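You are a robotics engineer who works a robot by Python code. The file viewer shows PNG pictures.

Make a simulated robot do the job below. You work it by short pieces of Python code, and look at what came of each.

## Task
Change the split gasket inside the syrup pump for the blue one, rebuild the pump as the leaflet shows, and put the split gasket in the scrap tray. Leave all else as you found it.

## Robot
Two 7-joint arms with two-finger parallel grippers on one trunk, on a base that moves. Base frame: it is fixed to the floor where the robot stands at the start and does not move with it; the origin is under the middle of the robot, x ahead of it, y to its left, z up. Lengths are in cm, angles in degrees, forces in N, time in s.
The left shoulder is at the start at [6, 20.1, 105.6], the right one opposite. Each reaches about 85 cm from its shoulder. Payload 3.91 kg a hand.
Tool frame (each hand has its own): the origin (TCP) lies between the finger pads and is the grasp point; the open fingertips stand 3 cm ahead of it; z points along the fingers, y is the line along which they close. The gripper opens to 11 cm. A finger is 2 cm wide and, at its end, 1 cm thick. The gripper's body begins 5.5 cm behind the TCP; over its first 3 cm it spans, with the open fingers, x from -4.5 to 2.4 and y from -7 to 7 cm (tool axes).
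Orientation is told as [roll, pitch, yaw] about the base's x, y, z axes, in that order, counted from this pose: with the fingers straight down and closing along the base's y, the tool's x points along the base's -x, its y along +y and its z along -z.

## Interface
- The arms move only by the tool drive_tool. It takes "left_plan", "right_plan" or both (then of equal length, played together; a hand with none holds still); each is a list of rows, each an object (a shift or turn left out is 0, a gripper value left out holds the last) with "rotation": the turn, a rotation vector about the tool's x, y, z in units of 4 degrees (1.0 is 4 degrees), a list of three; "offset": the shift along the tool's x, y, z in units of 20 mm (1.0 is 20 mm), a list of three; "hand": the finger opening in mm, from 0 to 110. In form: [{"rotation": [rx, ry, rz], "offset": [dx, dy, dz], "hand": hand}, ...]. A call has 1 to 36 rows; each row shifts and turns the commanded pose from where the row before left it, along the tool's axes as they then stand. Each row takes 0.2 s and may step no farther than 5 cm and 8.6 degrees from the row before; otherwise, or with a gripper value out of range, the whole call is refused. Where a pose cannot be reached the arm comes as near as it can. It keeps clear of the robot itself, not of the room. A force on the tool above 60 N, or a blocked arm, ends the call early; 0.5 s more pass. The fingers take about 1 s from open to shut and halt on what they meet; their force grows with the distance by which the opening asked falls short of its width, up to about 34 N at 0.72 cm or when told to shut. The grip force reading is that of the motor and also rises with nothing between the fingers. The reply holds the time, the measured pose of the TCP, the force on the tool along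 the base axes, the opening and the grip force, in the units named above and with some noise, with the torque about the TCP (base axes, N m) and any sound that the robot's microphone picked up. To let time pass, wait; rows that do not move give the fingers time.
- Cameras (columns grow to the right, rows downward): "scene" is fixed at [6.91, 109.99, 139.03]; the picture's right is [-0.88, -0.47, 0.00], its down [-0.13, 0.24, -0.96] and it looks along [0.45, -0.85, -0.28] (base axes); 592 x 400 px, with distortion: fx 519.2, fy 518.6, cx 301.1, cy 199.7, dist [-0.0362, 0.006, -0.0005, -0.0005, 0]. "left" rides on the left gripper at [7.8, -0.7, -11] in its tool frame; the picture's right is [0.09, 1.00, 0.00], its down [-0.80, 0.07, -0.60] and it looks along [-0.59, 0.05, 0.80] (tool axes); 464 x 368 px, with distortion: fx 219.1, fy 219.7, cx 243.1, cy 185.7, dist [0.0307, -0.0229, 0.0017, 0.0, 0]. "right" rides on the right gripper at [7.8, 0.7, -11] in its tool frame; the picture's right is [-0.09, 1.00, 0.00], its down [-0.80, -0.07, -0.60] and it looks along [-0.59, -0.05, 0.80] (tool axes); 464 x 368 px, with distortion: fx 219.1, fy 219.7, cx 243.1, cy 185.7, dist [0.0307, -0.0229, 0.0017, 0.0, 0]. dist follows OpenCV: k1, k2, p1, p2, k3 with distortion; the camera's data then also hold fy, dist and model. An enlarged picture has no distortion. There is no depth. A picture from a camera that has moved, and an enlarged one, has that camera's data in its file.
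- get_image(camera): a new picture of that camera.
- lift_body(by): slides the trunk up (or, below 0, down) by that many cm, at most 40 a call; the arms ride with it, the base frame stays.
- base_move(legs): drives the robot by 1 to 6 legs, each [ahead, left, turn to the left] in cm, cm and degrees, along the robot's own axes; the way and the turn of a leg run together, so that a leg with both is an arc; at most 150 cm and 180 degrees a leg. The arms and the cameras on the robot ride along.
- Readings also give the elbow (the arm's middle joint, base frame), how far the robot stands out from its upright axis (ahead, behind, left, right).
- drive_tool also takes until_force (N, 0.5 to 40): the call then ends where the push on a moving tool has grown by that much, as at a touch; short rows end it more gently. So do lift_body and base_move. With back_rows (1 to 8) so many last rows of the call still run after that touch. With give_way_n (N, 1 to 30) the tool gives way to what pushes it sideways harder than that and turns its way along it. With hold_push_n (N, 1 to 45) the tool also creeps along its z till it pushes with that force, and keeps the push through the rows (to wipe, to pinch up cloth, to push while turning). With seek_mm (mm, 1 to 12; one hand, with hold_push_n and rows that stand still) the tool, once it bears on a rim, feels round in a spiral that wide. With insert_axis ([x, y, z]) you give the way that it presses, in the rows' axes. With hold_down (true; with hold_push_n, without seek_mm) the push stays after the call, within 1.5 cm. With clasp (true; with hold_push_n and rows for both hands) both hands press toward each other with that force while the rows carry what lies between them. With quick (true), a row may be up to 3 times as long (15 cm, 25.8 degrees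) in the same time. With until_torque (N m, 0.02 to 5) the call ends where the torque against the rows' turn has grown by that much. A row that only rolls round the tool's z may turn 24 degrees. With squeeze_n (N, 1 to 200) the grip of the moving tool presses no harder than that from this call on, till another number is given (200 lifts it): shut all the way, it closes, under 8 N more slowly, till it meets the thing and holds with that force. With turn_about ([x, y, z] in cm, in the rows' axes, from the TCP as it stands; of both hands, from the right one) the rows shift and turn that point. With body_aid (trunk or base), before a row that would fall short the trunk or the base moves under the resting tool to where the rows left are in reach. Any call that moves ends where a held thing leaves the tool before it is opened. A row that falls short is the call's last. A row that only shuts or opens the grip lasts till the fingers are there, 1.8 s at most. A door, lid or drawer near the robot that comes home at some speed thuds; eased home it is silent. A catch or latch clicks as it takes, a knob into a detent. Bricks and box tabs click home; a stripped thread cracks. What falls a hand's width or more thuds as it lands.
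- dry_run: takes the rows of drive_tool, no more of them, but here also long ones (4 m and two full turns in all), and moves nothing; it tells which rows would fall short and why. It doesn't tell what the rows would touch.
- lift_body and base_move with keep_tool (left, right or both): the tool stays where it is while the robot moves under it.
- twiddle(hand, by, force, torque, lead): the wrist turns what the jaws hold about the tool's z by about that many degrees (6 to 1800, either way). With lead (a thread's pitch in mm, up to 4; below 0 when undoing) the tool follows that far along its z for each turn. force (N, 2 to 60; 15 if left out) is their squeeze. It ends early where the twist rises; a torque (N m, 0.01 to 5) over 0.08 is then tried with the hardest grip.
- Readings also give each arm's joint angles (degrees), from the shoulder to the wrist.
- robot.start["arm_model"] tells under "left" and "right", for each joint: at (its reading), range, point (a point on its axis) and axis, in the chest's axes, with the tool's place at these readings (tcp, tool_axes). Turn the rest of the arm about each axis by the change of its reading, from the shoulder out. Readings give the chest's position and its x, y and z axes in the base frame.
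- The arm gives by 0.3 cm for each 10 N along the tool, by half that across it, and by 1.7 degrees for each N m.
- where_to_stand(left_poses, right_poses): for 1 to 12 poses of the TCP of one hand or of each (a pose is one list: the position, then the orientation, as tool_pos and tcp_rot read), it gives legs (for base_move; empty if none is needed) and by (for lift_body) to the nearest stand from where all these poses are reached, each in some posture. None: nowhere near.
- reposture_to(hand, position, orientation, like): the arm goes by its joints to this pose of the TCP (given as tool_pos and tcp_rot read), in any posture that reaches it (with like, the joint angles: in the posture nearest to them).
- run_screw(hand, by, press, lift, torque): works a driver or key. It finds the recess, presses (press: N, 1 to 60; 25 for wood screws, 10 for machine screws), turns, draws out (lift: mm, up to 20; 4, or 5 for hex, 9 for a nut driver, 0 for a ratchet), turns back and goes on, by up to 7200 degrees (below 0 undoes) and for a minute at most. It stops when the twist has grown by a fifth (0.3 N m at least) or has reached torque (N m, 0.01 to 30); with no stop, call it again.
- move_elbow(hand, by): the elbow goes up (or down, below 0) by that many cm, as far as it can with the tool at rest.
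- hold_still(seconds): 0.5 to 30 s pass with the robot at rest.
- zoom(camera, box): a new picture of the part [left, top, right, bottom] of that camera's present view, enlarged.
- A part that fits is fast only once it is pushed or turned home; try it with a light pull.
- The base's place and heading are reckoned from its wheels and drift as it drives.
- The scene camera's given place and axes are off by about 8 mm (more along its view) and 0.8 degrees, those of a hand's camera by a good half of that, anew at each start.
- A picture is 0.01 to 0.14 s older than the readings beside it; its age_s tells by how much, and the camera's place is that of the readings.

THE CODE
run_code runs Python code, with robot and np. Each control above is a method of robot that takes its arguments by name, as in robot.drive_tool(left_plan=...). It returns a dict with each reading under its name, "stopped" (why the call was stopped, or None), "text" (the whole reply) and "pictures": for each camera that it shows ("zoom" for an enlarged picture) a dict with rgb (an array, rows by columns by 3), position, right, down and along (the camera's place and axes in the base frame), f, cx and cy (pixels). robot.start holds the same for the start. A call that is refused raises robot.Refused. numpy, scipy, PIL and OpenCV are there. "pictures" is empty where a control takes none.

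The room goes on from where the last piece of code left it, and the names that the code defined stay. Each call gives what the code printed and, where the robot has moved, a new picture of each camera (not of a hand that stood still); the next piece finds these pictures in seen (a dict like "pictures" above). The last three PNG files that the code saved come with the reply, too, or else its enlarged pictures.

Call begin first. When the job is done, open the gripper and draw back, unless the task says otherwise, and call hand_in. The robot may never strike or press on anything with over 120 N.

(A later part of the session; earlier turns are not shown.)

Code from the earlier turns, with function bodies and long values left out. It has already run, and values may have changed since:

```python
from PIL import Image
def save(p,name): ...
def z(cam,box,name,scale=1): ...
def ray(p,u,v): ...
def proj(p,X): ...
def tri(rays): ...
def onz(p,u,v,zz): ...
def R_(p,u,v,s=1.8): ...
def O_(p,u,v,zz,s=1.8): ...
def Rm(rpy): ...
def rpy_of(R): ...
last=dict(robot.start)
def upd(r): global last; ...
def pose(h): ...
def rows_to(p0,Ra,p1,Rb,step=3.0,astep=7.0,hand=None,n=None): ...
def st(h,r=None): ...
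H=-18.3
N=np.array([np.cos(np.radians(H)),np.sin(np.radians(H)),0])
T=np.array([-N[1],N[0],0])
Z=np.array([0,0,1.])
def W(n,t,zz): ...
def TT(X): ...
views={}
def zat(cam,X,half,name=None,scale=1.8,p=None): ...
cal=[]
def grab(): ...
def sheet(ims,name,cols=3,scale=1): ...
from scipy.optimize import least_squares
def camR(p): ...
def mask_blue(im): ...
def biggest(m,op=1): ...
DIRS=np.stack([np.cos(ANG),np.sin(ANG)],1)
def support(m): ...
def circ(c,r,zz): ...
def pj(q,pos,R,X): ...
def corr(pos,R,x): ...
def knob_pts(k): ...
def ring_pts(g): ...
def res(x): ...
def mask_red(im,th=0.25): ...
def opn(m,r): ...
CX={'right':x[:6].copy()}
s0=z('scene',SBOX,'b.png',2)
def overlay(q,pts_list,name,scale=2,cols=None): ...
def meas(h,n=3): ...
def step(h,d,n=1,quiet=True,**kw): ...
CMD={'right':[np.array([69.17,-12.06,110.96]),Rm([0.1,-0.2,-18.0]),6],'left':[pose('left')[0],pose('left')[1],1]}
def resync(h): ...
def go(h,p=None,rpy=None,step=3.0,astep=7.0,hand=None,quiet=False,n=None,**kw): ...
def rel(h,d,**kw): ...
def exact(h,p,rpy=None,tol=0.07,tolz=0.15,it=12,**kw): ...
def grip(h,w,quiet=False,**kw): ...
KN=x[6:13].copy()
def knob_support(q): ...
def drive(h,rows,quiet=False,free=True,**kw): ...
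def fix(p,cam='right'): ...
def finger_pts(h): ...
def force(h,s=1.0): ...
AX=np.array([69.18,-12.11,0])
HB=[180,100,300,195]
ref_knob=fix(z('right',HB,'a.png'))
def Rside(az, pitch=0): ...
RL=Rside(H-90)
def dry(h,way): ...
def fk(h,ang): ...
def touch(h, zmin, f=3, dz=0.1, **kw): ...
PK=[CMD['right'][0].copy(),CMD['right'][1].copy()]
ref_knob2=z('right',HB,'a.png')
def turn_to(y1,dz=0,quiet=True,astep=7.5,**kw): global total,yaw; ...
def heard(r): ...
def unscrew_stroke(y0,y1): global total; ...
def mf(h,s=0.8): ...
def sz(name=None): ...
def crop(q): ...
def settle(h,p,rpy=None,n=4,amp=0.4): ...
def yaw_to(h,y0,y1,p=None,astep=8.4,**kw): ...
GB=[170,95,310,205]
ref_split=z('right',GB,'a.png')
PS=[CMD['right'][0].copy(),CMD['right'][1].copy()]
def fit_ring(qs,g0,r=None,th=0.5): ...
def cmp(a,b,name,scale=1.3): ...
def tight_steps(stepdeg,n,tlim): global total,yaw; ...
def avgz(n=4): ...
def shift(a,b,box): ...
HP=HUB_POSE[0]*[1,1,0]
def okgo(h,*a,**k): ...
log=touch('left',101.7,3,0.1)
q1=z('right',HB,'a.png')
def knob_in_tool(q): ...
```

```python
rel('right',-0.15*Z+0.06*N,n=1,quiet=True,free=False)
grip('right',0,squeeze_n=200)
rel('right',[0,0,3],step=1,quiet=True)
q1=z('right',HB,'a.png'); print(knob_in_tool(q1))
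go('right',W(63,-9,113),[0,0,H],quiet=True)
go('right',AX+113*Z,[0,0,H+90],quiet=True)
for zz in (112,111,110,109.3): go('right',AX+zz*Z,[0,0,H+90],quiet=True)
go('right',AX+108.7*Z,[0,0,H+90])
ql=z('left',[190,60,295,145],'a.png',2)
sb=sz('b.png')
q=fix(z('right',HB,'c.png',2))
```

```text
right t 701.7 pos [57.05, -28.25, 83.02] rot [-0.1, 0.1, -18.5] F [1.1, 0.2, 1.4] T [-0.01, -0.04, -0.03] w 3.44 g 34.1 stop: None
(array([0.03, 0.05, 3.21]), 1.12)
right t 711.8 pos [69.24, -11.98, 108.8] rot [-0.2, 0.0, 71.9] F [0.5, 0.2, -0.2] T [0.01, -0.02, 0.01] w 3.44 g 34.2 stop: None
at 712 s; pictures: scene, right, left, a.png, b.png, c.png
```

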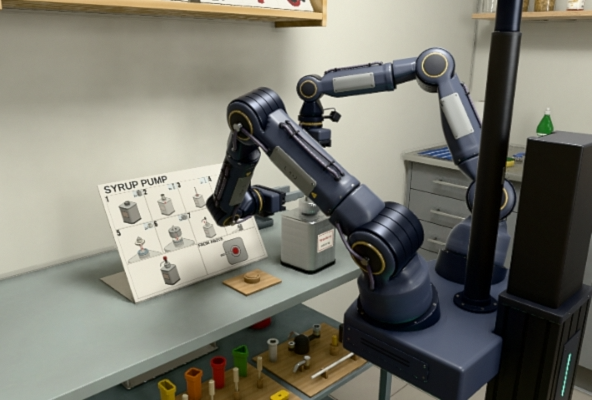

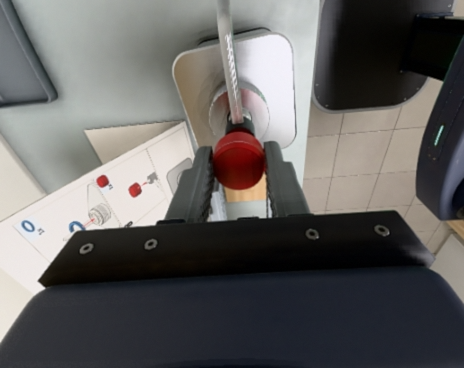

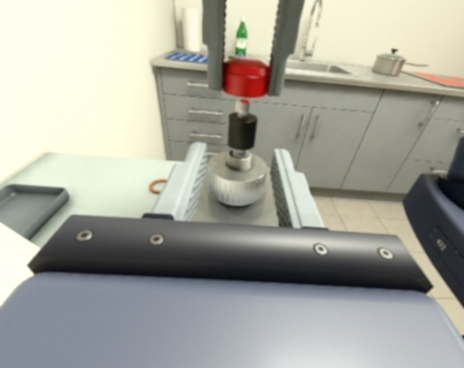

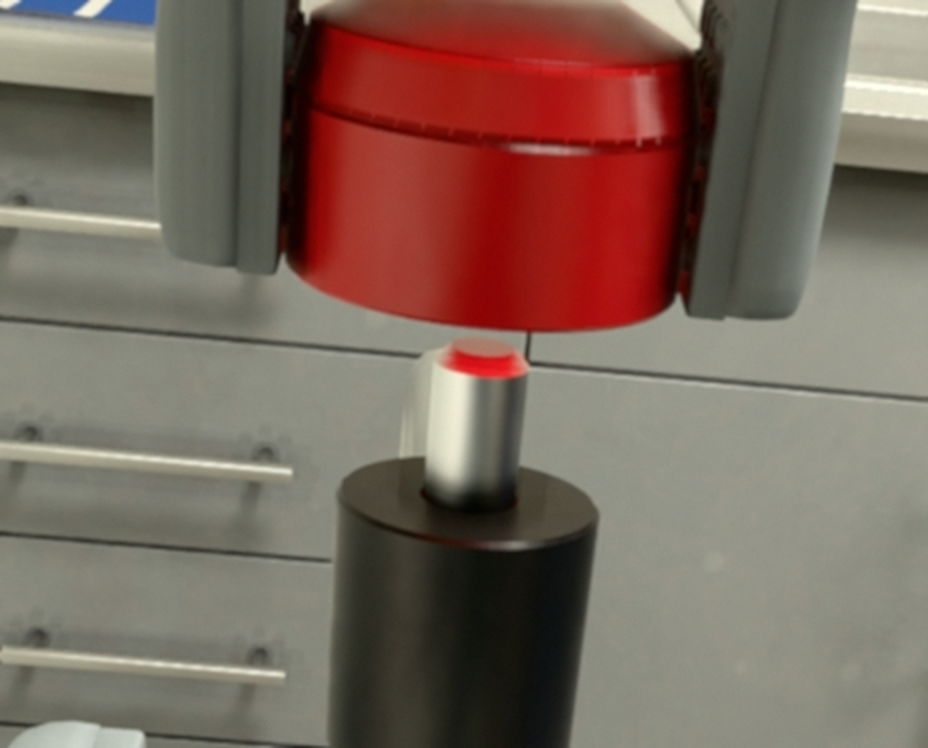

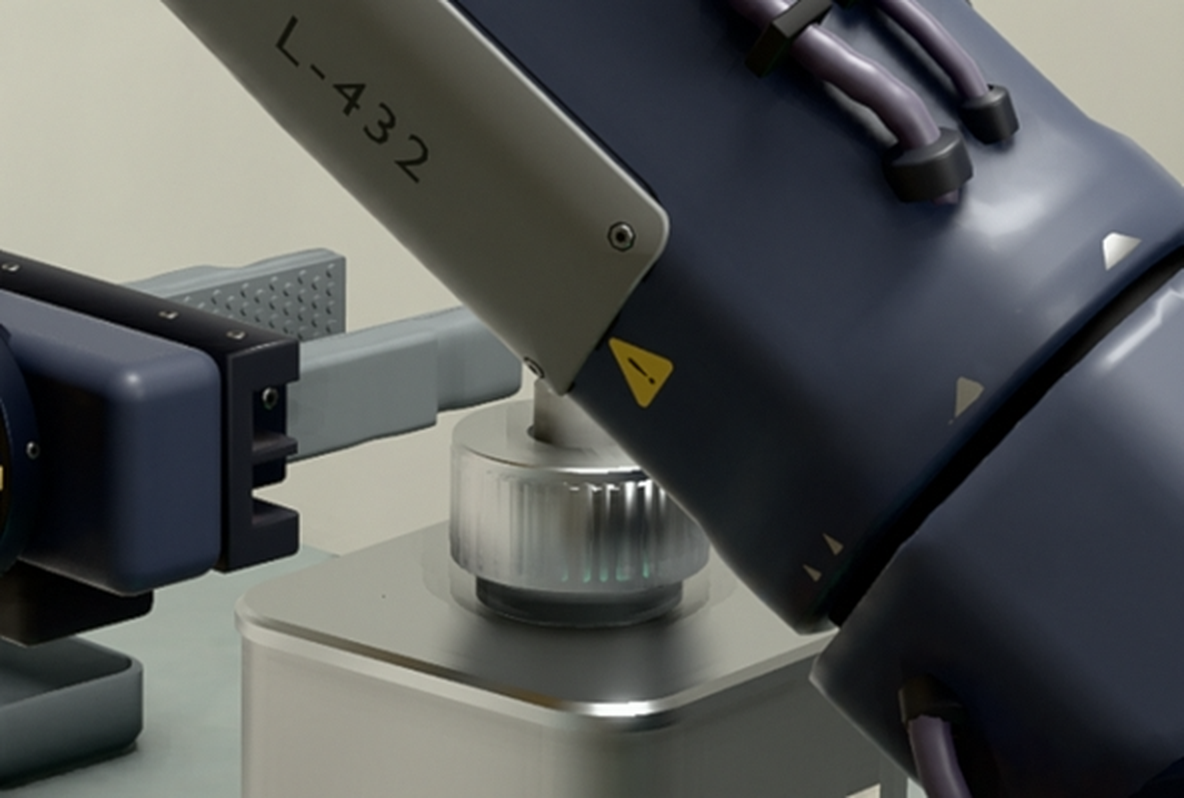

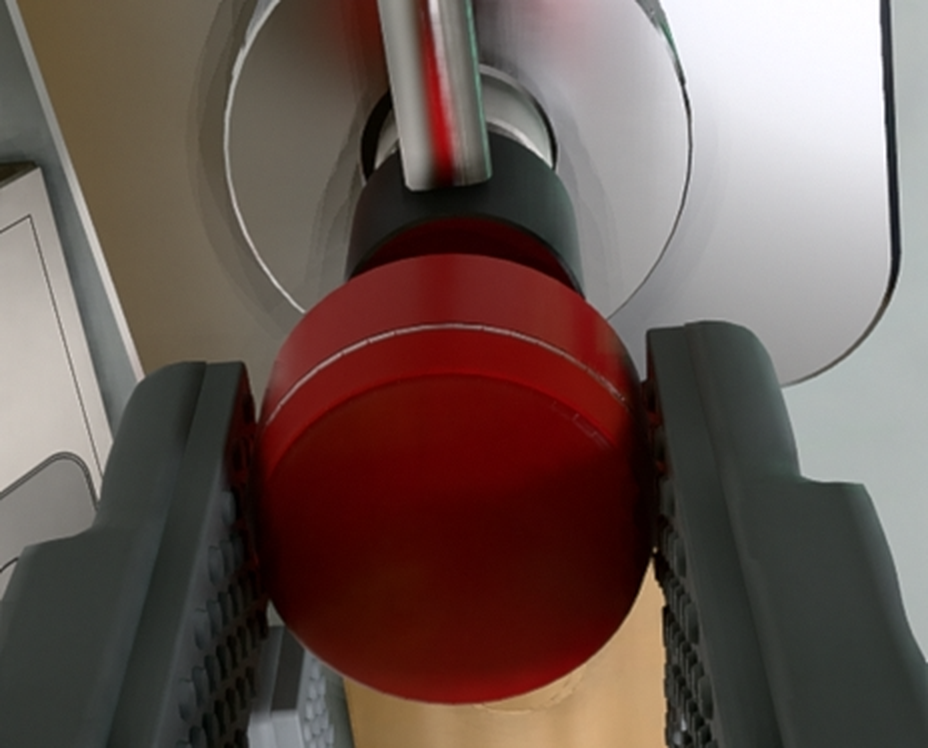

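```python
rel('right',-0.05*N,n=1,quiet=True,free=False)
f0=mf('right')
for i in range(24):
    r=rel('right',[0,0,-0.12],n=1,quiet=True,free=False)
    r2=upd(robot.hold_still(seconds=0.5)); f=np.array(r2['right_mean force'])-f0
    print(round(CMD['right'][0][2],2),r2['right_tool_pos'],f.round(1),r['stopped'],heard(r),heard(r2))
    if r['stopped'] or f[2]>(4 if CMD['right'][0][2]>107.6 else 14): break
ql=z('left',[190,70,295,155],'a.png',2)
```

```text
108.59 [69.17, -12.19, 108.74] [-0.3  0.3  0.1] None [] []
108.47 [69.13, -12.33, 108.5] [-0.2  0.1 -0.4] None [] []
108.35 [69.22, -12.2, 108.45] [-0.3  0.2 -0.1] None [] []
108.23 [69.14, -12.1, 108.41] [-0.1  0.4 -0.1] None [] []
108.11 [69.01, -12.3, 108.21] [-0.5  0.3 -0.1] None [] []
107.99 [69.08, -12.09, 108.08] [-0.4  0.2 -0.6] None [] []
107.87 [69.05, -12.14, 107.95] [-0.3  0.5  0.1] None [] []
107.75 [69.11, -12.17, 107.77] [-0.2  0.3 -0.3] None [] []
107.63 [69.18, -12.17, 107.75] [-0.5  0.6 -0.2] None [] []
107.51 [69.17, -12.23, 107.52] [-0.4  0.7 -0.4] None [] []
107.39 [69.17, -12.16, 107.37] [-0.2  0.1  0.2] None [] []
107.27 [69.13, -12.09, 107.2] [-0.3  0.5  0.2] None [] []
107.15 [69.18, -12.14, 107.25] [-0.4  0.1  0. ] None [] []
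107.03 [69.03, -12.13, 107.07] [-0.   0.3 -0.4] None [] []
106.91 [69.17, -12.24, 106.88] [-0.2  0.5 -0.1] None [] []
106.79 [69.18, -12.36, 106.77] [-0.2  0.2 -0.2] None [] []
106.67 [69.06, -11.99, 106.66] [0.  0.8 1.9] None [] []
106.55 [69.09, -12.0, 106.66] [-0.5  0.7  4.2] None [] []
106.43 [69.07, -12.01, 106.66] [-0.1  1.8  6.4] None [] []
106.31 [69.11, -11.99, 106.65] [-0.7  1.1  8.9] None [] []
106.19 [69.08, -11.98, 106.65] [-0.1  0.8 11.2] None ['heard: snap'] []
106.07 [69.13, -12.13, 106.72] [-0.9  0.9 15.5] None [] []
at 735 s; pictures: scene, right, left, a.png
```

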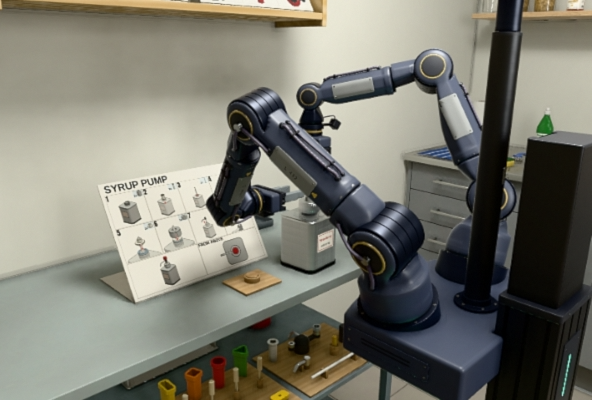

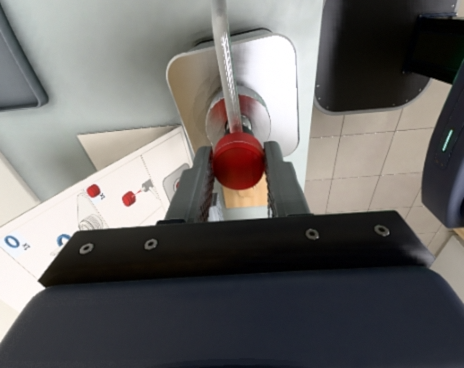

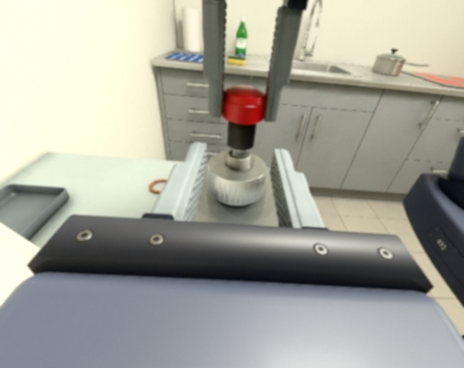

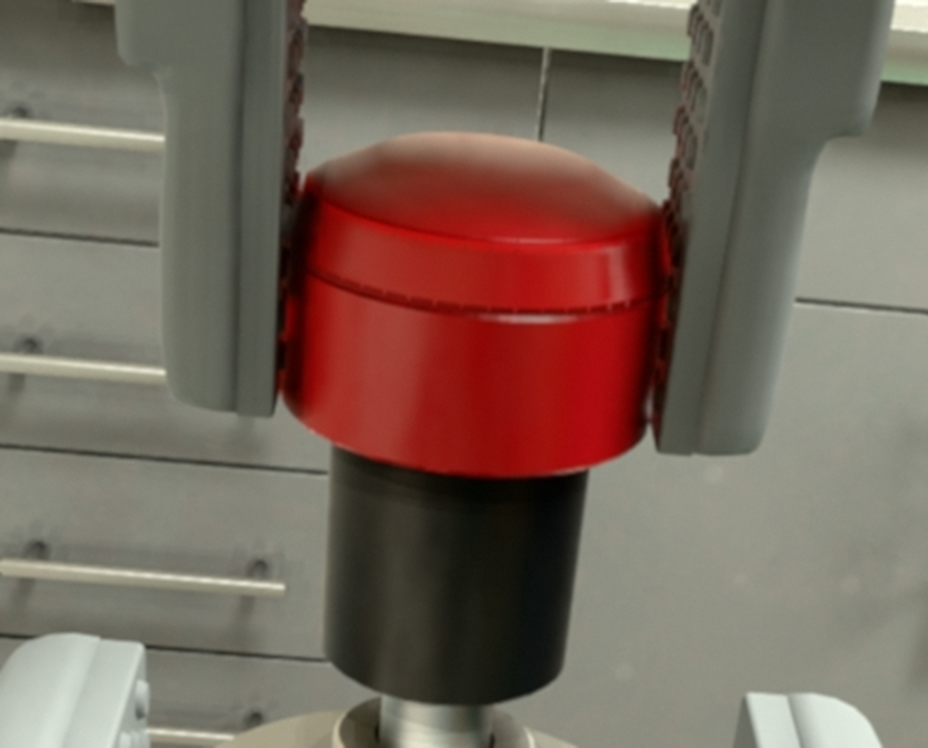

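```python
go('right',CMD['right'][0]*[1,1,0]+106.75*Z,n=3,free=False)
qa=z('left',[190,70,295,175],'a.png',2)
rel('right',[0,0,0.6],n=4,free=False); print(mf('right'))
qb=z('left',[190,70,295,175],'a.png',2); cmp(qa,qb,'a.png',1.0)
rel('right',[0,0,-0.55],n=4,free=False)
okgo('left',HP+16*T+104*Z,RL,step=2,quiet=True)
okgo('left',W(62,36,114),Rside(H-80),step=2.5,quiet=True)
okgo('left',W(57,37,121),Rside(H-76),step=2.5); print(last['left_joint angles'])
go('right',AX+CMD['right'][0][2]*Z,[0,0,H+3.5],astep=5,until_torque=0.3,free=False)
sb=sz('b.png')
```

```text
right t 735.4 pos [69.15, -12.04, 106.83] rot [0.1, 0.1, 71.8] F [-0.4, -0.2, 1.5] T [0.07, -0.04, 0.01] w 3.44 g 33.7 stop: None
right t 736.3 pos [69.18, -12.15, 107.35] rot [0.2, 0.1, 71.8] F [-1.1, 0.6, -0.7] T [0.03, -0.01, 0.0] w 3.44 g 33.5 stop: None
[-0.15  0.53 -1.11]
right t 738.2 pos [69.25, -12.09, 106.82] rot [0.2, 0.1, 71.8] F [0.2, 0.3, 0.5] T [0.03, 0.04, -0.01] w 3.44 g 34.0 stop: None
left t 743.3 pos [65.67, 17.33, 121.13] rot [96.8, 89.8, -177.3] F [0.4, -0.1, 0.6] T [-0.01, -0.01, -0.02] w 4.53 g 0.0 stop: None
[17.3, 3.7, -13.7, 108.6, 66.6, 97.0, 58.6]
right t 747.2 pos [69.21, -12.09, 106.82] rot [0.0, 0.3, -14.9] F [-0.2, -0.3, -1.4] T [0.0, -0.03, 0.0] w 3.45 g 34.2 stop: None
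at 747 s; pictures: scene, right, left, a.png, b.png
```

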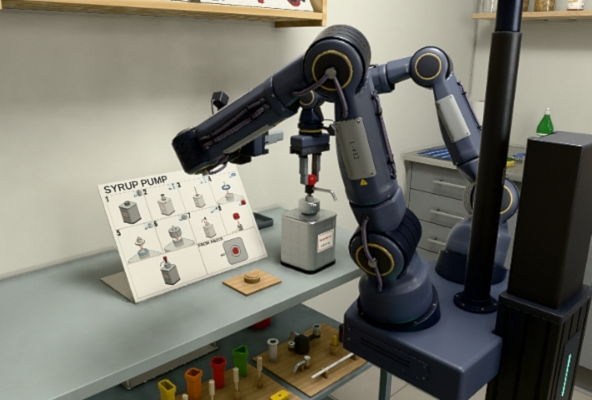

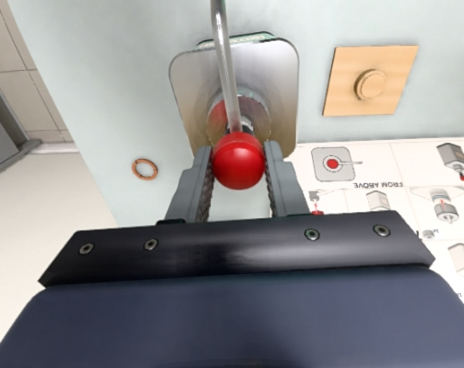

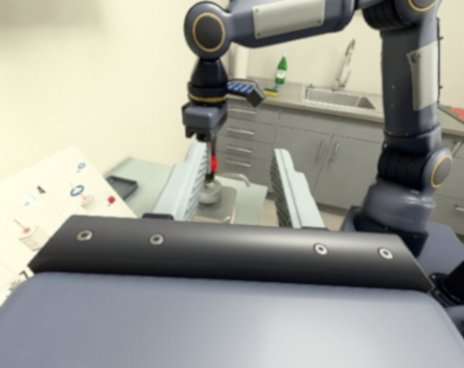

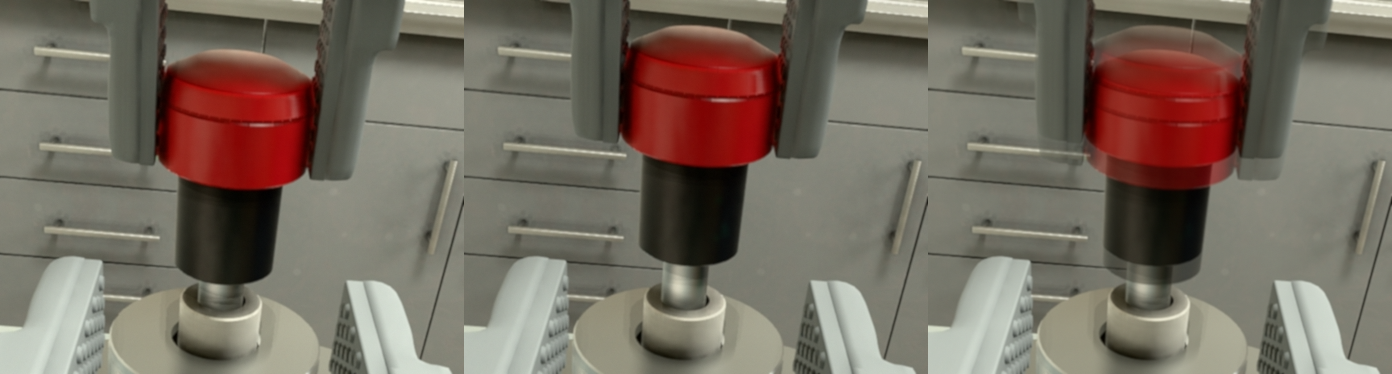

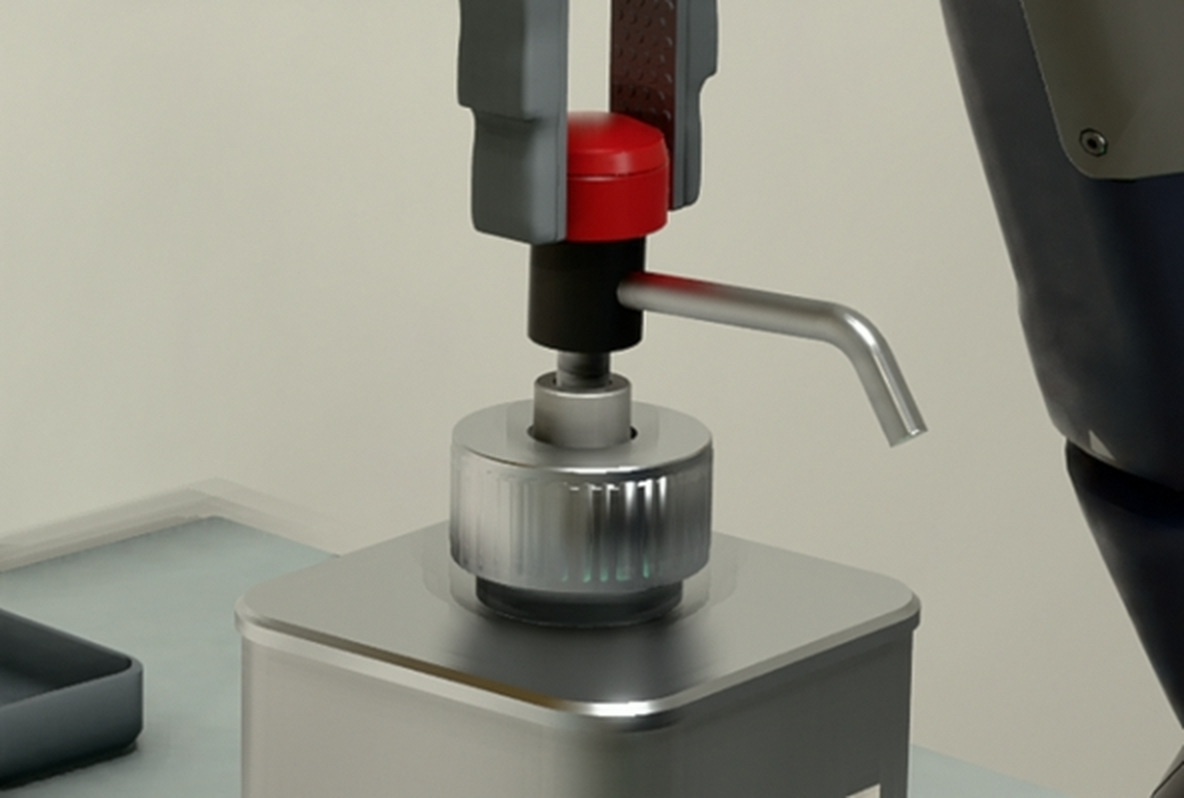

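```python
grip('right',58)
go('right',AX+110*Z,step=1,quiet=True)
go('right',AX+116*Z-3*N,[0,0,H],step=2)
sb=sz(); cmp(s0,sb,'b.png',1.0)
q=views['tray']; qq=dict(q); pos,R=corr(np.array(q['position'],float),camR(q),CX['right']); qq['position']=pos; qq['right'],qq['down'],qq['along']=R.T
for uv in [(190,268),(637,232),(602,458),(200,488)]: print('rim',TT(O_(qq,*uv,82.4)))
for uv in [(190,222),(622,186)]: print('foot',TT(O_(qq,*uv,79.9)))
print('wall',TT(O_(qq,400,515,79.9)))
for th in (0,30,45,55):
    r=robot.where_to_stand(right_poses=[[float(v) for v in W(109-2.7*np.sin(np.radians(th)),-3,86)]+[0,-th,H]]); print(th,r['text'].replace('\n',' '))
```

```text
right t 748.5 pos [69.25, -12.09, 106.86] rot [0.0, 0.3, -14.9] F [-0.4, 0.0, -0.3] T [0.0, -0.01, 0.0] w 5.84 g 0.1 stop: None
right t 750.9 pos [66.31, -11.31, 116.15] rot [0.0, 0.1, -18.3] F [0.1, -1.1, -0.7] T [-0.02, 0.02, -0.02] w 5.84 g 0.0 stop: None
rim [100.71  -4.19  82.4 ]
rim [100.87  10.61  82.4 ]
rim [111.15  10.74  82.4 ]
rim [110.95  -4.28  82.4 ]
foot [100.77  -4.06  79.9 ]
foot [100.87  10.61  79.9 ]
wall [116.     3.71  79.9 ]
0 legs: [[45.0, -67.5, 0.0], [0.0, 0.0, 90.0]] by: 0.0
30 legs: [[7.5, 0.0, 0.0], [0.0, 0.0, 60.0]] by: 0.0
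45 legs: [[7.5, 0.0, 0.0], [0.0, 0.0, 30.0]] by: 0.0
55 legs: [[7.5, 0.0, 0.0], [0.0, 0.0, 15.0]] by: -10.0
at 751 s; pictures: scene, right, b.png
```

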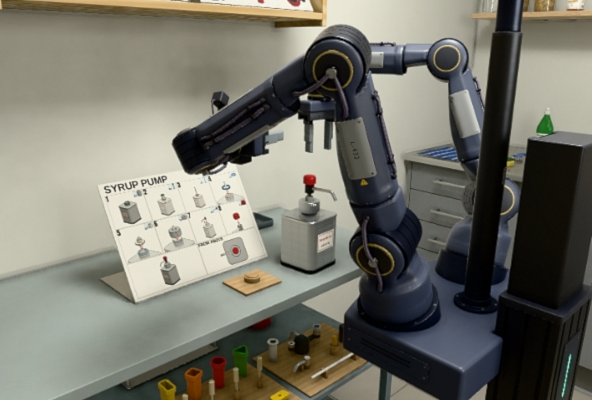

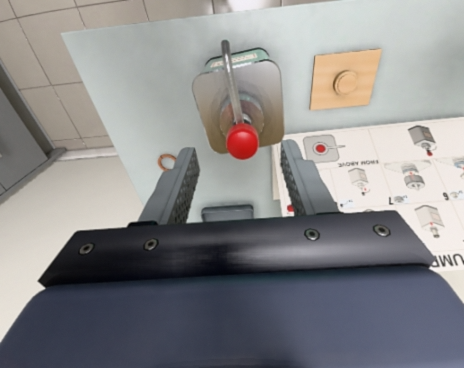

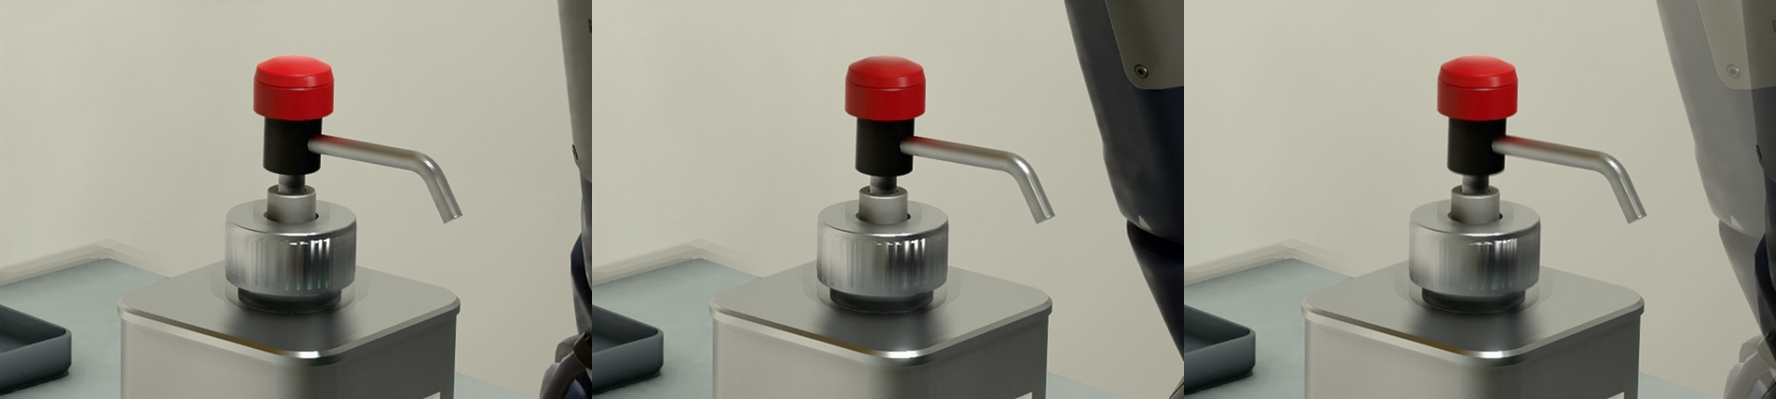

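```python
e=cal[4]; p4=dict(e['full']); Image.fromarray(p4['rgb']).resize((928,736),Image.LANCZOS).save('a.png')
for nm,uv in [('table edge',(315,60)),('base front',(319,60)),('platform front',(406,120))]:
    print(nm,[ (zz,TT(onz(p4,*uv,zz))[0]) for zz in (0,15,30,45,80,90)])
p0=robot.start['pictures']['left']
print('start view, base front x',[(zz,onz(p0,232,26,zz)[0].round(1)) for zz in (0,15,30,45)])
r=robot.get_image(camera='right'); pr=r['pictures']['right']
print(last['stands out'])
```

```text
table edge [(0, np.float64(37.69)), (15, np.float64(41.59)), (30, np.float64(45.49)), (45, np.float64(49.39)), (80, np.float64(58.49)), (90, np.float64(61.09))]
base front [(0, np.float64(35.65)), (15, np.float64(39.79)), (30, np.float64(43.92)), (45, np.float64(48.06)), (80, np.float64(57.7)), (90, np.float64(60.46))]
platform front [(0, np.float64(-16.77)), (15, np.float64(-6.63)), (30, np.float64(3.52)), (45, np.float64(13.66)), (80, np.float64(37.33)), (90, np.float64(44.09))]
start view, base front x [(0, np.float64(24.4)), (15, np.float64(24.2)), (30, np.float64(24.0)), (45, np.float64(23.8))]
[52.5, 28.7, 47.3, 29.8]
at 751 s; pictures: a.png
```

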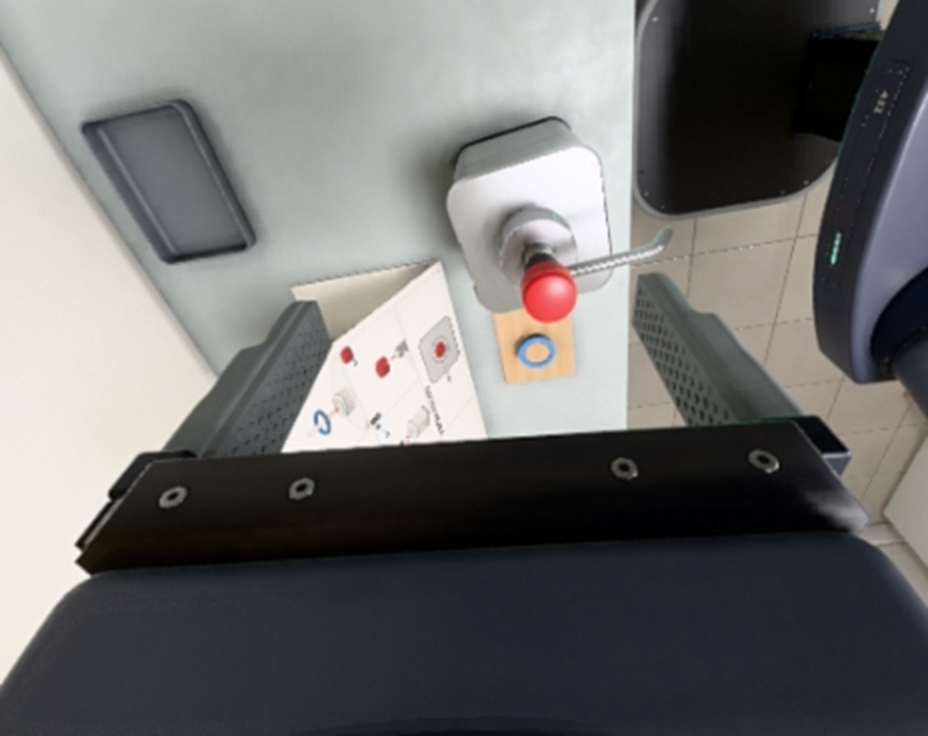

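```python
go('right',W(68,-9,114),[0,0,H],hand=62,quiet=True)
go('right',PS[0]+12*Z,[0,0,H],quiet=True)
go('right',PS[0]+4*Z,[0,0,H],step=1.5,quiet=True)
go('right',PS[0]+2*Z,[0,0,H],step=1,quiet=True)
go('right',PS[0]+0.6*Z,[0,0,H],step=0.5,quiet=True)
log=touch('right',82.5,2,0.1)
rel('right',[0,0,0.15],n=1,free=False)
q1=z('right',GB,'a.png'); cmp(ref_split,q1,'a.png',1.0)
```

```text
[(83.48, 0.1), (83.38, -1.2), (83.28, -0.5), (83.18, -0.2), (83.08, -0.1), (82.98, -0.2), (82.88, 1.1), (82.78, 6.1)]
right t 763.8 pos [77.91, -35.19, 82.88] rot [-0.1, 0.2, -18.3] F [-3.4, 2.2, 6.5] T [-0.01, 0.02, -0.02] w 6.22 g 0.1 stop: None
right t 764.1 pos [77.91, -35.19, 82.88] rot [-0.1, 0.2, -18.3] F [-2.5, 1.0, 4.2] T [-0.01, 0.06, -0.01] w 6.22 g 0.0 stop: None
at 764 s; pictures: scene, right, left, a.png
```

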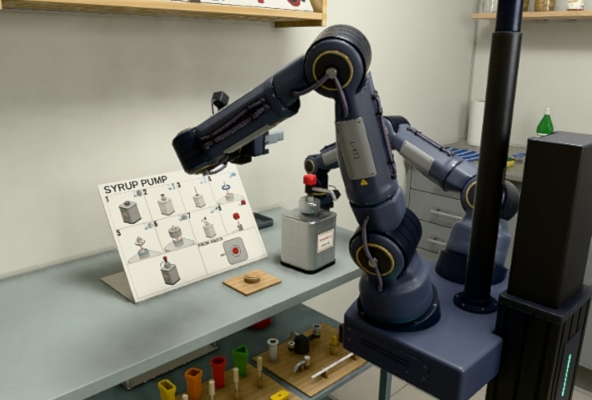

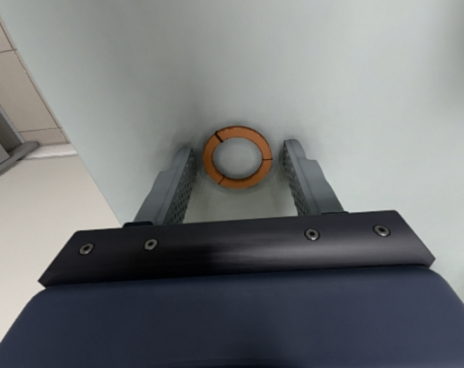

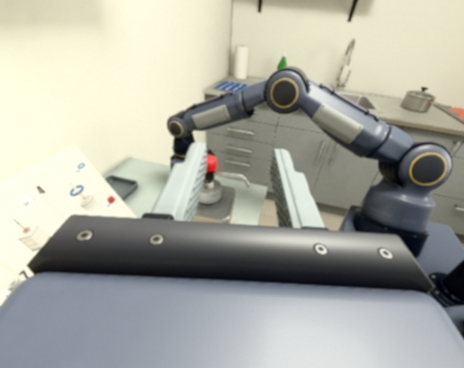

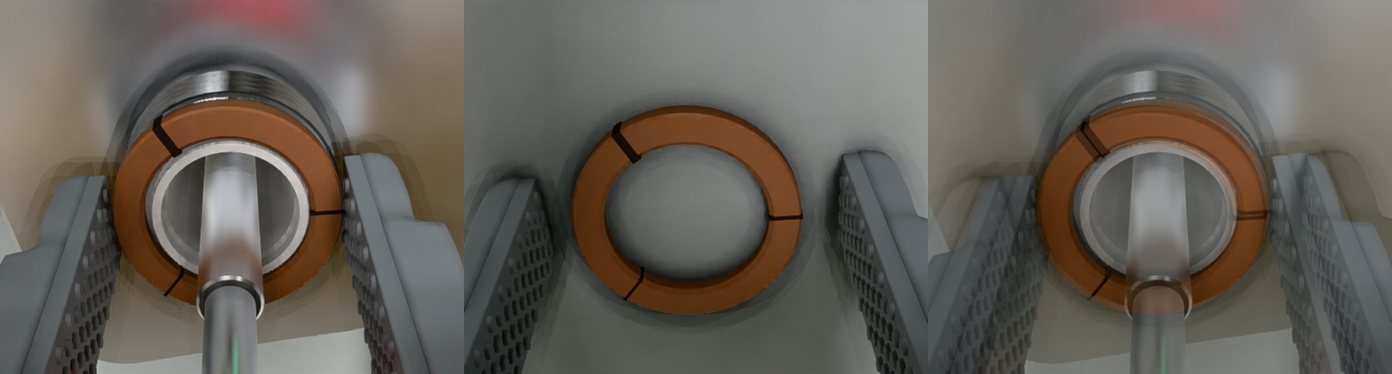

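```python
rel('right',0.08*Z-0.08*T+0.08*N,n=1,free=False,quiet=True); print(mf('right'))
grip('right',0,squeeze_n=14)
rel('right',[0,0,3],step=0.8)
q1=z('right',GB,'a.png')
assert last['right_width']>4.5
go('right',W(78,-9,97),[0,0,H],step=2.5,quiet=True)
okgo('left',W(52,40,124),Rside(H-76),step=2.5); print(last['left_joint angles'])
r=upd(robot.base_move(legs=[[8,-7,0]])); print(r['text']); resync('right'); resync('left')
print(fk('right',last['right_joint angles']))
```

```text
[-1.01  1.52  2.18]
right t 767.2 pos [77.72, -35.37, 83.06] rot [0.0, 0.2, -18.5] F [0.1, -1.5, 1.1] T [-0.02, -0.05, -0.03] w 4.81 g 12.7 stop: None
right t 768.5 pos [78.01, -35.25, 85.95] rot [0.0, 0.2, -18.4] F [-0.3, -0.6, -0.1] T [0.0, 0.0, -0.01] w 4.81 g 12.6 stop: None
left t 771.2 pos [61.68, 21.76, 124.23] rot [96.5, 89.8, -177.5] F [-0.4, -0.5, 0.0] T [0.0, 0.01, 0.0] w 4.53 g 0.0 stop: None
[20.6, -4.3, -17.1, 108.9, 63.3, 105.3, 62.9]
time_s: 772.8
left_tool_pos: [67.36, 12.21, 124.19]
left_tcp_rot: [110.3, 89.8, -164.2]
left_force: [0.8, -0.2, -0.5]
left_wrist_torque: [-0.01, -0.02, -0.02]
left_width: 4.53
left_finger_force: 0.1
left_joint angles: [20.6, -4.2, -17.1, 108.8, 63.4, 105.4, 62.9]
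left_elbow: [41.28, 26.65, 137.87]
right_tool_pos: [76.83, -42.76, 97.01]
right_tcp_rot: [0.0, 0.2, -18.6]
right_force: [0.3, 0.2, 0.4]
right_wrist_torque: [0.03, 0.0, -0.01]
right_width: 4.81
right_finger_force: 13.1
right_joint angles: [-12.2, 46.8, -21.7, 67.0, -4.8, 67.5, -0.7]
right_elbow: [49.21, -32.93, 129.79]
trunk travel left (down, up): [-50.5, 8.5]
robot x, y, heading: [28.29, -1.77, -18.5]
stands out: [63.6, 28.7, 50.2, 29.3]
chest position: [28.37, -1.68, 106.02]
chest axes: [[0.9497, -0.3132, -0.0021], [0.3132, 0.9497, -0.0002], [0.0021, -0.0005, 1.0]]
[array([33.35, -7.28, 90.93]), array([ 33.37, -12.78, 106.05]), array([ 40.6 , -13.68, 113.1 ]), array([ 57.48, -15.79, 129.54]), array([ 66.69, -15.97, 125.69]), array([ 86.25, -16.33, 117.49]), array([ 86.23, -16.34, 110.49]), array([ 86.16, -16.36,  96.99])]
at 773 s; pictures: scene, right, left, a.png
```

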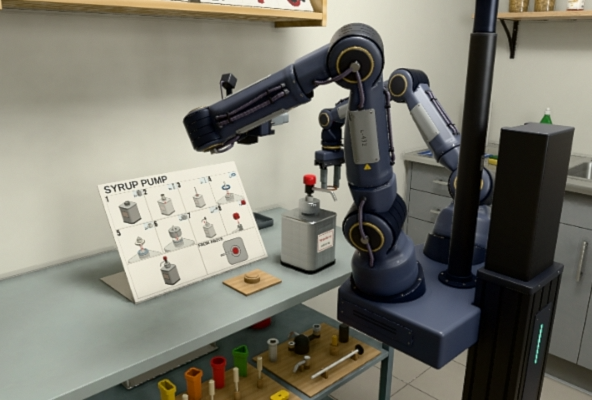

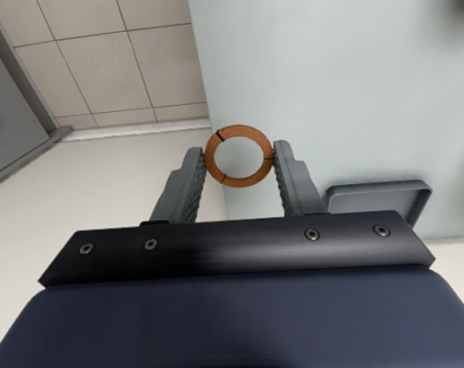

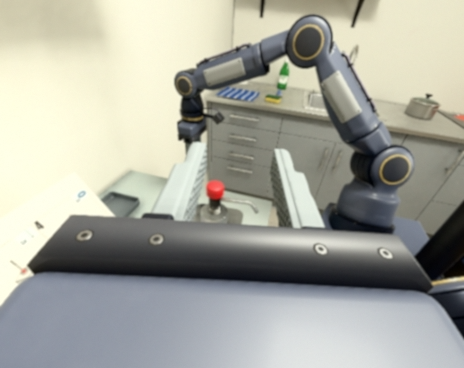

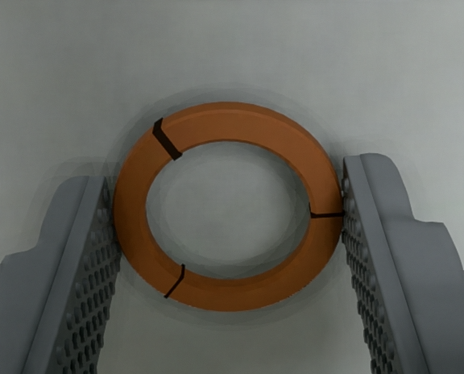

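```python
RT=Rm([0,-32,H+5])
def tcp_for(c,R): return np.array(c)-R@np.array([0,0,2.72])
ct=W(105.8,2.5,81.6)
dry('right',[(tcp_for(W(97,0,93),RT),RT),(tcp_for(ct+7*Z,RT),RT),(tcp_for(ct,RT),RT)])
okgo('right',tcp_for(W(97,0,93),RT),RT,step=2)
print(fk('right',last['right_joint angles']))
q=fix(robot.get_image(camera='right')['pictures']['right'])
def rect(n0,n1,t0,t1,zz): return np.array([W(n,t,zz) for n in np.linspace(n0,n1,12) for t in (t0,t1)]+[W(n,t,zz) for t in np.linspace(t0,t1,16) for n in (n0,n1)])
overlay(q,[rect(100.8,111.05,-4.25,10.7,82.4),circ(ct,2.4,80.2)[::4]],'a.png')
```

```text
4 every row is in reach
right t 775.4 pos [90.69, -29.98, 95.21] rot [0.2, -32.1, -13.4] F [-0.4, 1.2, 0.0] T [0.01, -0.02, -0.01] w 4.81 g 12.9 stop: None
[array([33.39, -7.27, 90.88]), array([ 33.4 , -12.77, 106.  ]), array([ 40.85, -11.04, 112.66]), array([ 58.24,  -7.01, 128.18]), array([ 66.66,  -5.08, 123.18]), array([ 84.56,  -0.96, 112.54]), array([ 88.26,  -0.63, 106.61]), array([9.541e+01, 1.000e-02, 9.518e+01])]
at 775 s; pictures: scene, right, left, a.png
```

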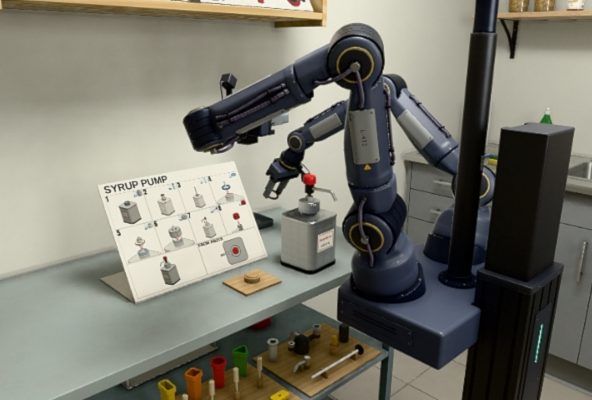

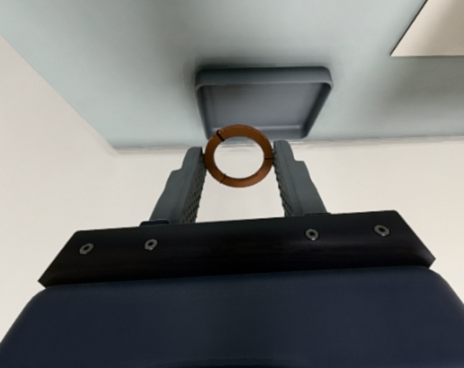

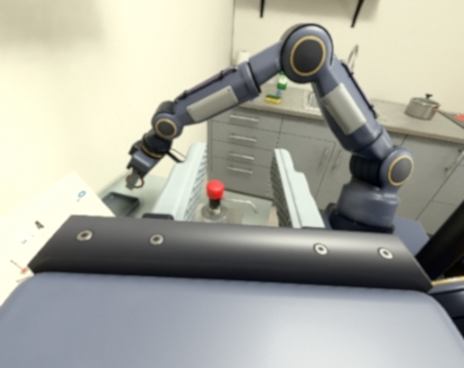

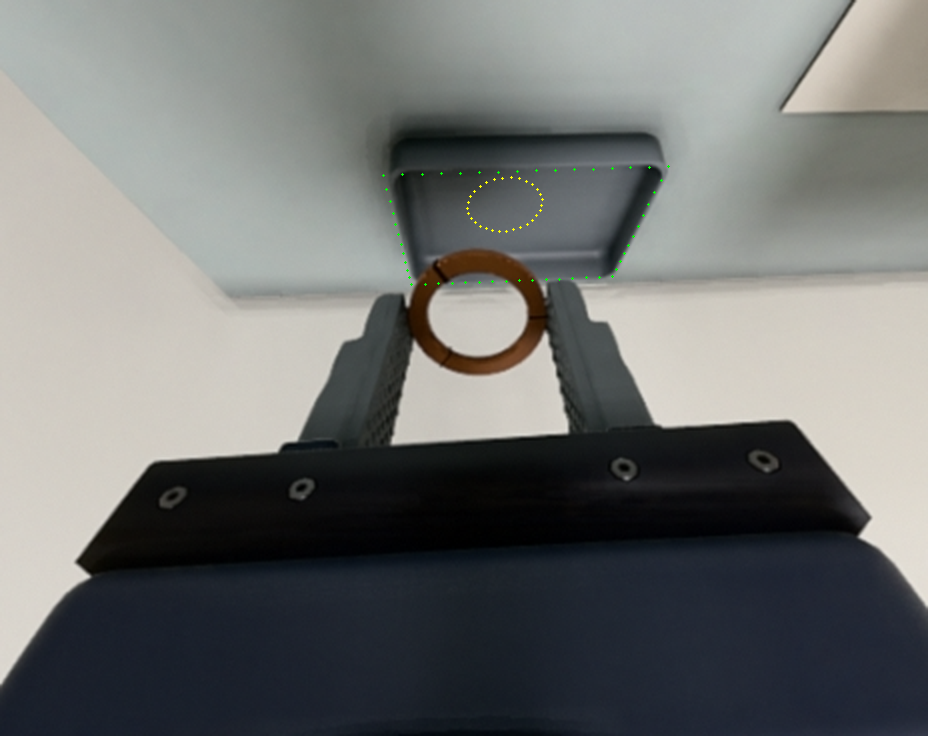

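```python
ct=W(105.8,3.0,81.6)
okgo('right',tcp_for(ct+8*Z,RT),RT,step=1.5)
print(fk('right',last['right_joint angles']))
okgo('right',tcp_for(ct+3.5*Z,RT),RT,step=1,quiet=True)
okgo('right',tcp_for(ct+0.8*Z,RT),RT,step=0.6)
print(fk('right',last['right_joint angles']))
log=touch('right',tcp_for(ct-0.3*Z,RT)[2],1.8,0.12)
q1=z('right',[140,70,340,225],'a.png',2)
```

```text
right t 777.4 pos [99.9, -29.92, 91.69] rot [0.2, -32.1, -13.4] F [-0.1, 1.0, -0.3] T [-0.03, -0.04, -0.02] w 4.81 g 12.7 stop: None
[array([33.4 , -7.27, 90.88]), array([ 33.42, -12.77, 106.01]), array([ 42.65, -10.48, 109.53]), array([ 64.18,  -5.16, 117.73]), array([ 73.51,  -2.87, 115.  ]), array([ 93.32,   2.02, 109.19]), array([ 97.04,   2.37, 103.27]), array([104.19,   3.03,  91.84])]
right t 780.3 pos [99.99, -29.97, 84.63] rot [0.1, -32.0, -13.3] F [-0.5, -1.2, 0.0] T [-0.01, 0.02, -0.04] w 4.81 g 12.9 stop: None
[array([33.41, -7.27, 90.88]), array([ 33.43, -12.76, 106.01]), array([ 43.  , -10.37, 108.34]), array([ 65.33,  -4.81, 113.8 ]), array([ 74.34,  -2.63, 110.08]), array([ 93.48,   2.01, 102.18]), array([97.17,  2.34, 96.24]), array([104.28,   2.96,  84.78])]
[(84.57, 0.3), (84.45, -0.4), (84.33, 0.2), (84.21, -0.1), (84.09, 0.7), (83.97, 1.7), (83.85, 0.8), (83.73, 2.1)]
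right t 786.9 pos [99.88, -30.12, 83.91] rot [0.1, -31.9, -13.3] F [0.6, -0.5, 1.8] T [0.01, -0.02, 0.03] w 4.81 g 12.7 stop: None
at 787 s; pictures: scene, right, a.png
```

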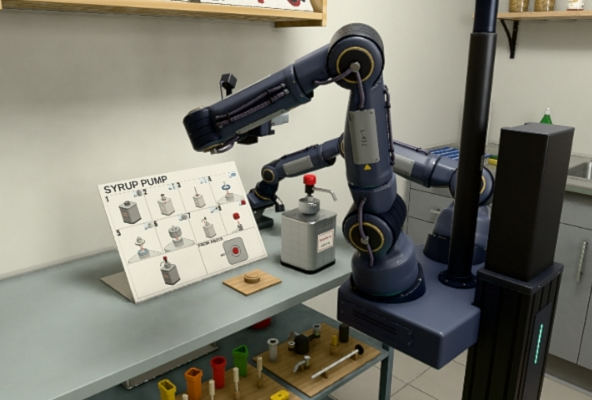

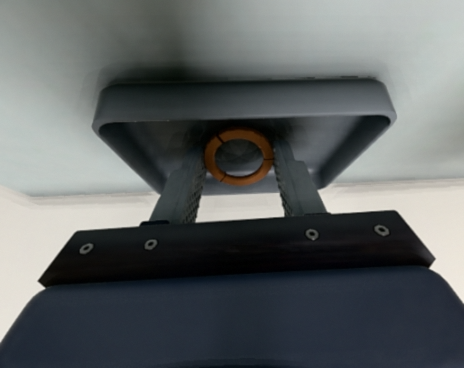

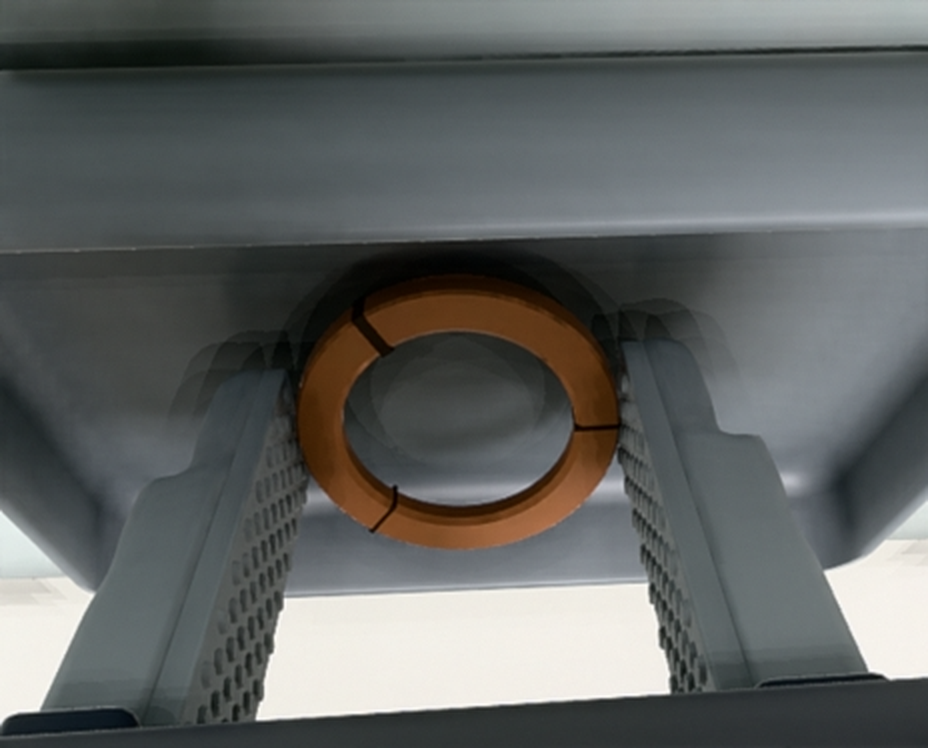

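```python
r=drive('right',[{'hand':64.0}],free=False); r=upd(robot.hold_still(seconds=1.0)); st('right',r)
okgo('right',CMD['right'][0]+6*Z-1*N,RT,step=1.2,quiet=True)
okgo('right',W(96,0,97),Rm([0,-15,H]),step=2)
q1=zat('right',W(106,3,81),80,'a.png',2)
```

```text
right t 787.7 pos [99.94, -29.97, 83.81] rot [0.0, -31.8, -13.3] F [-0.6, -0.3, 0.8] T [-0.01, 0.02, 0.02] w 6.41 g 0.1 stop: None
right t 788.7 pos [99.95, -29.97, 83.84] rot [0.0, -31.8, -13.3] F [-0.8, 0.0, 0.4] T [-0.01, -0.02, -0.01] w 6.41 g 0.2 stop: None
right t 792.0 pos [91.22, -30.22, 97.03] rot [0.0, -15.2, -18.1] F [-0.7, 0.0, 0.0] T [0.02, -0.01, -0.04] w 6.41 g 0.0 stop: None
at 792 s; pictures: scene, right, a.png
```

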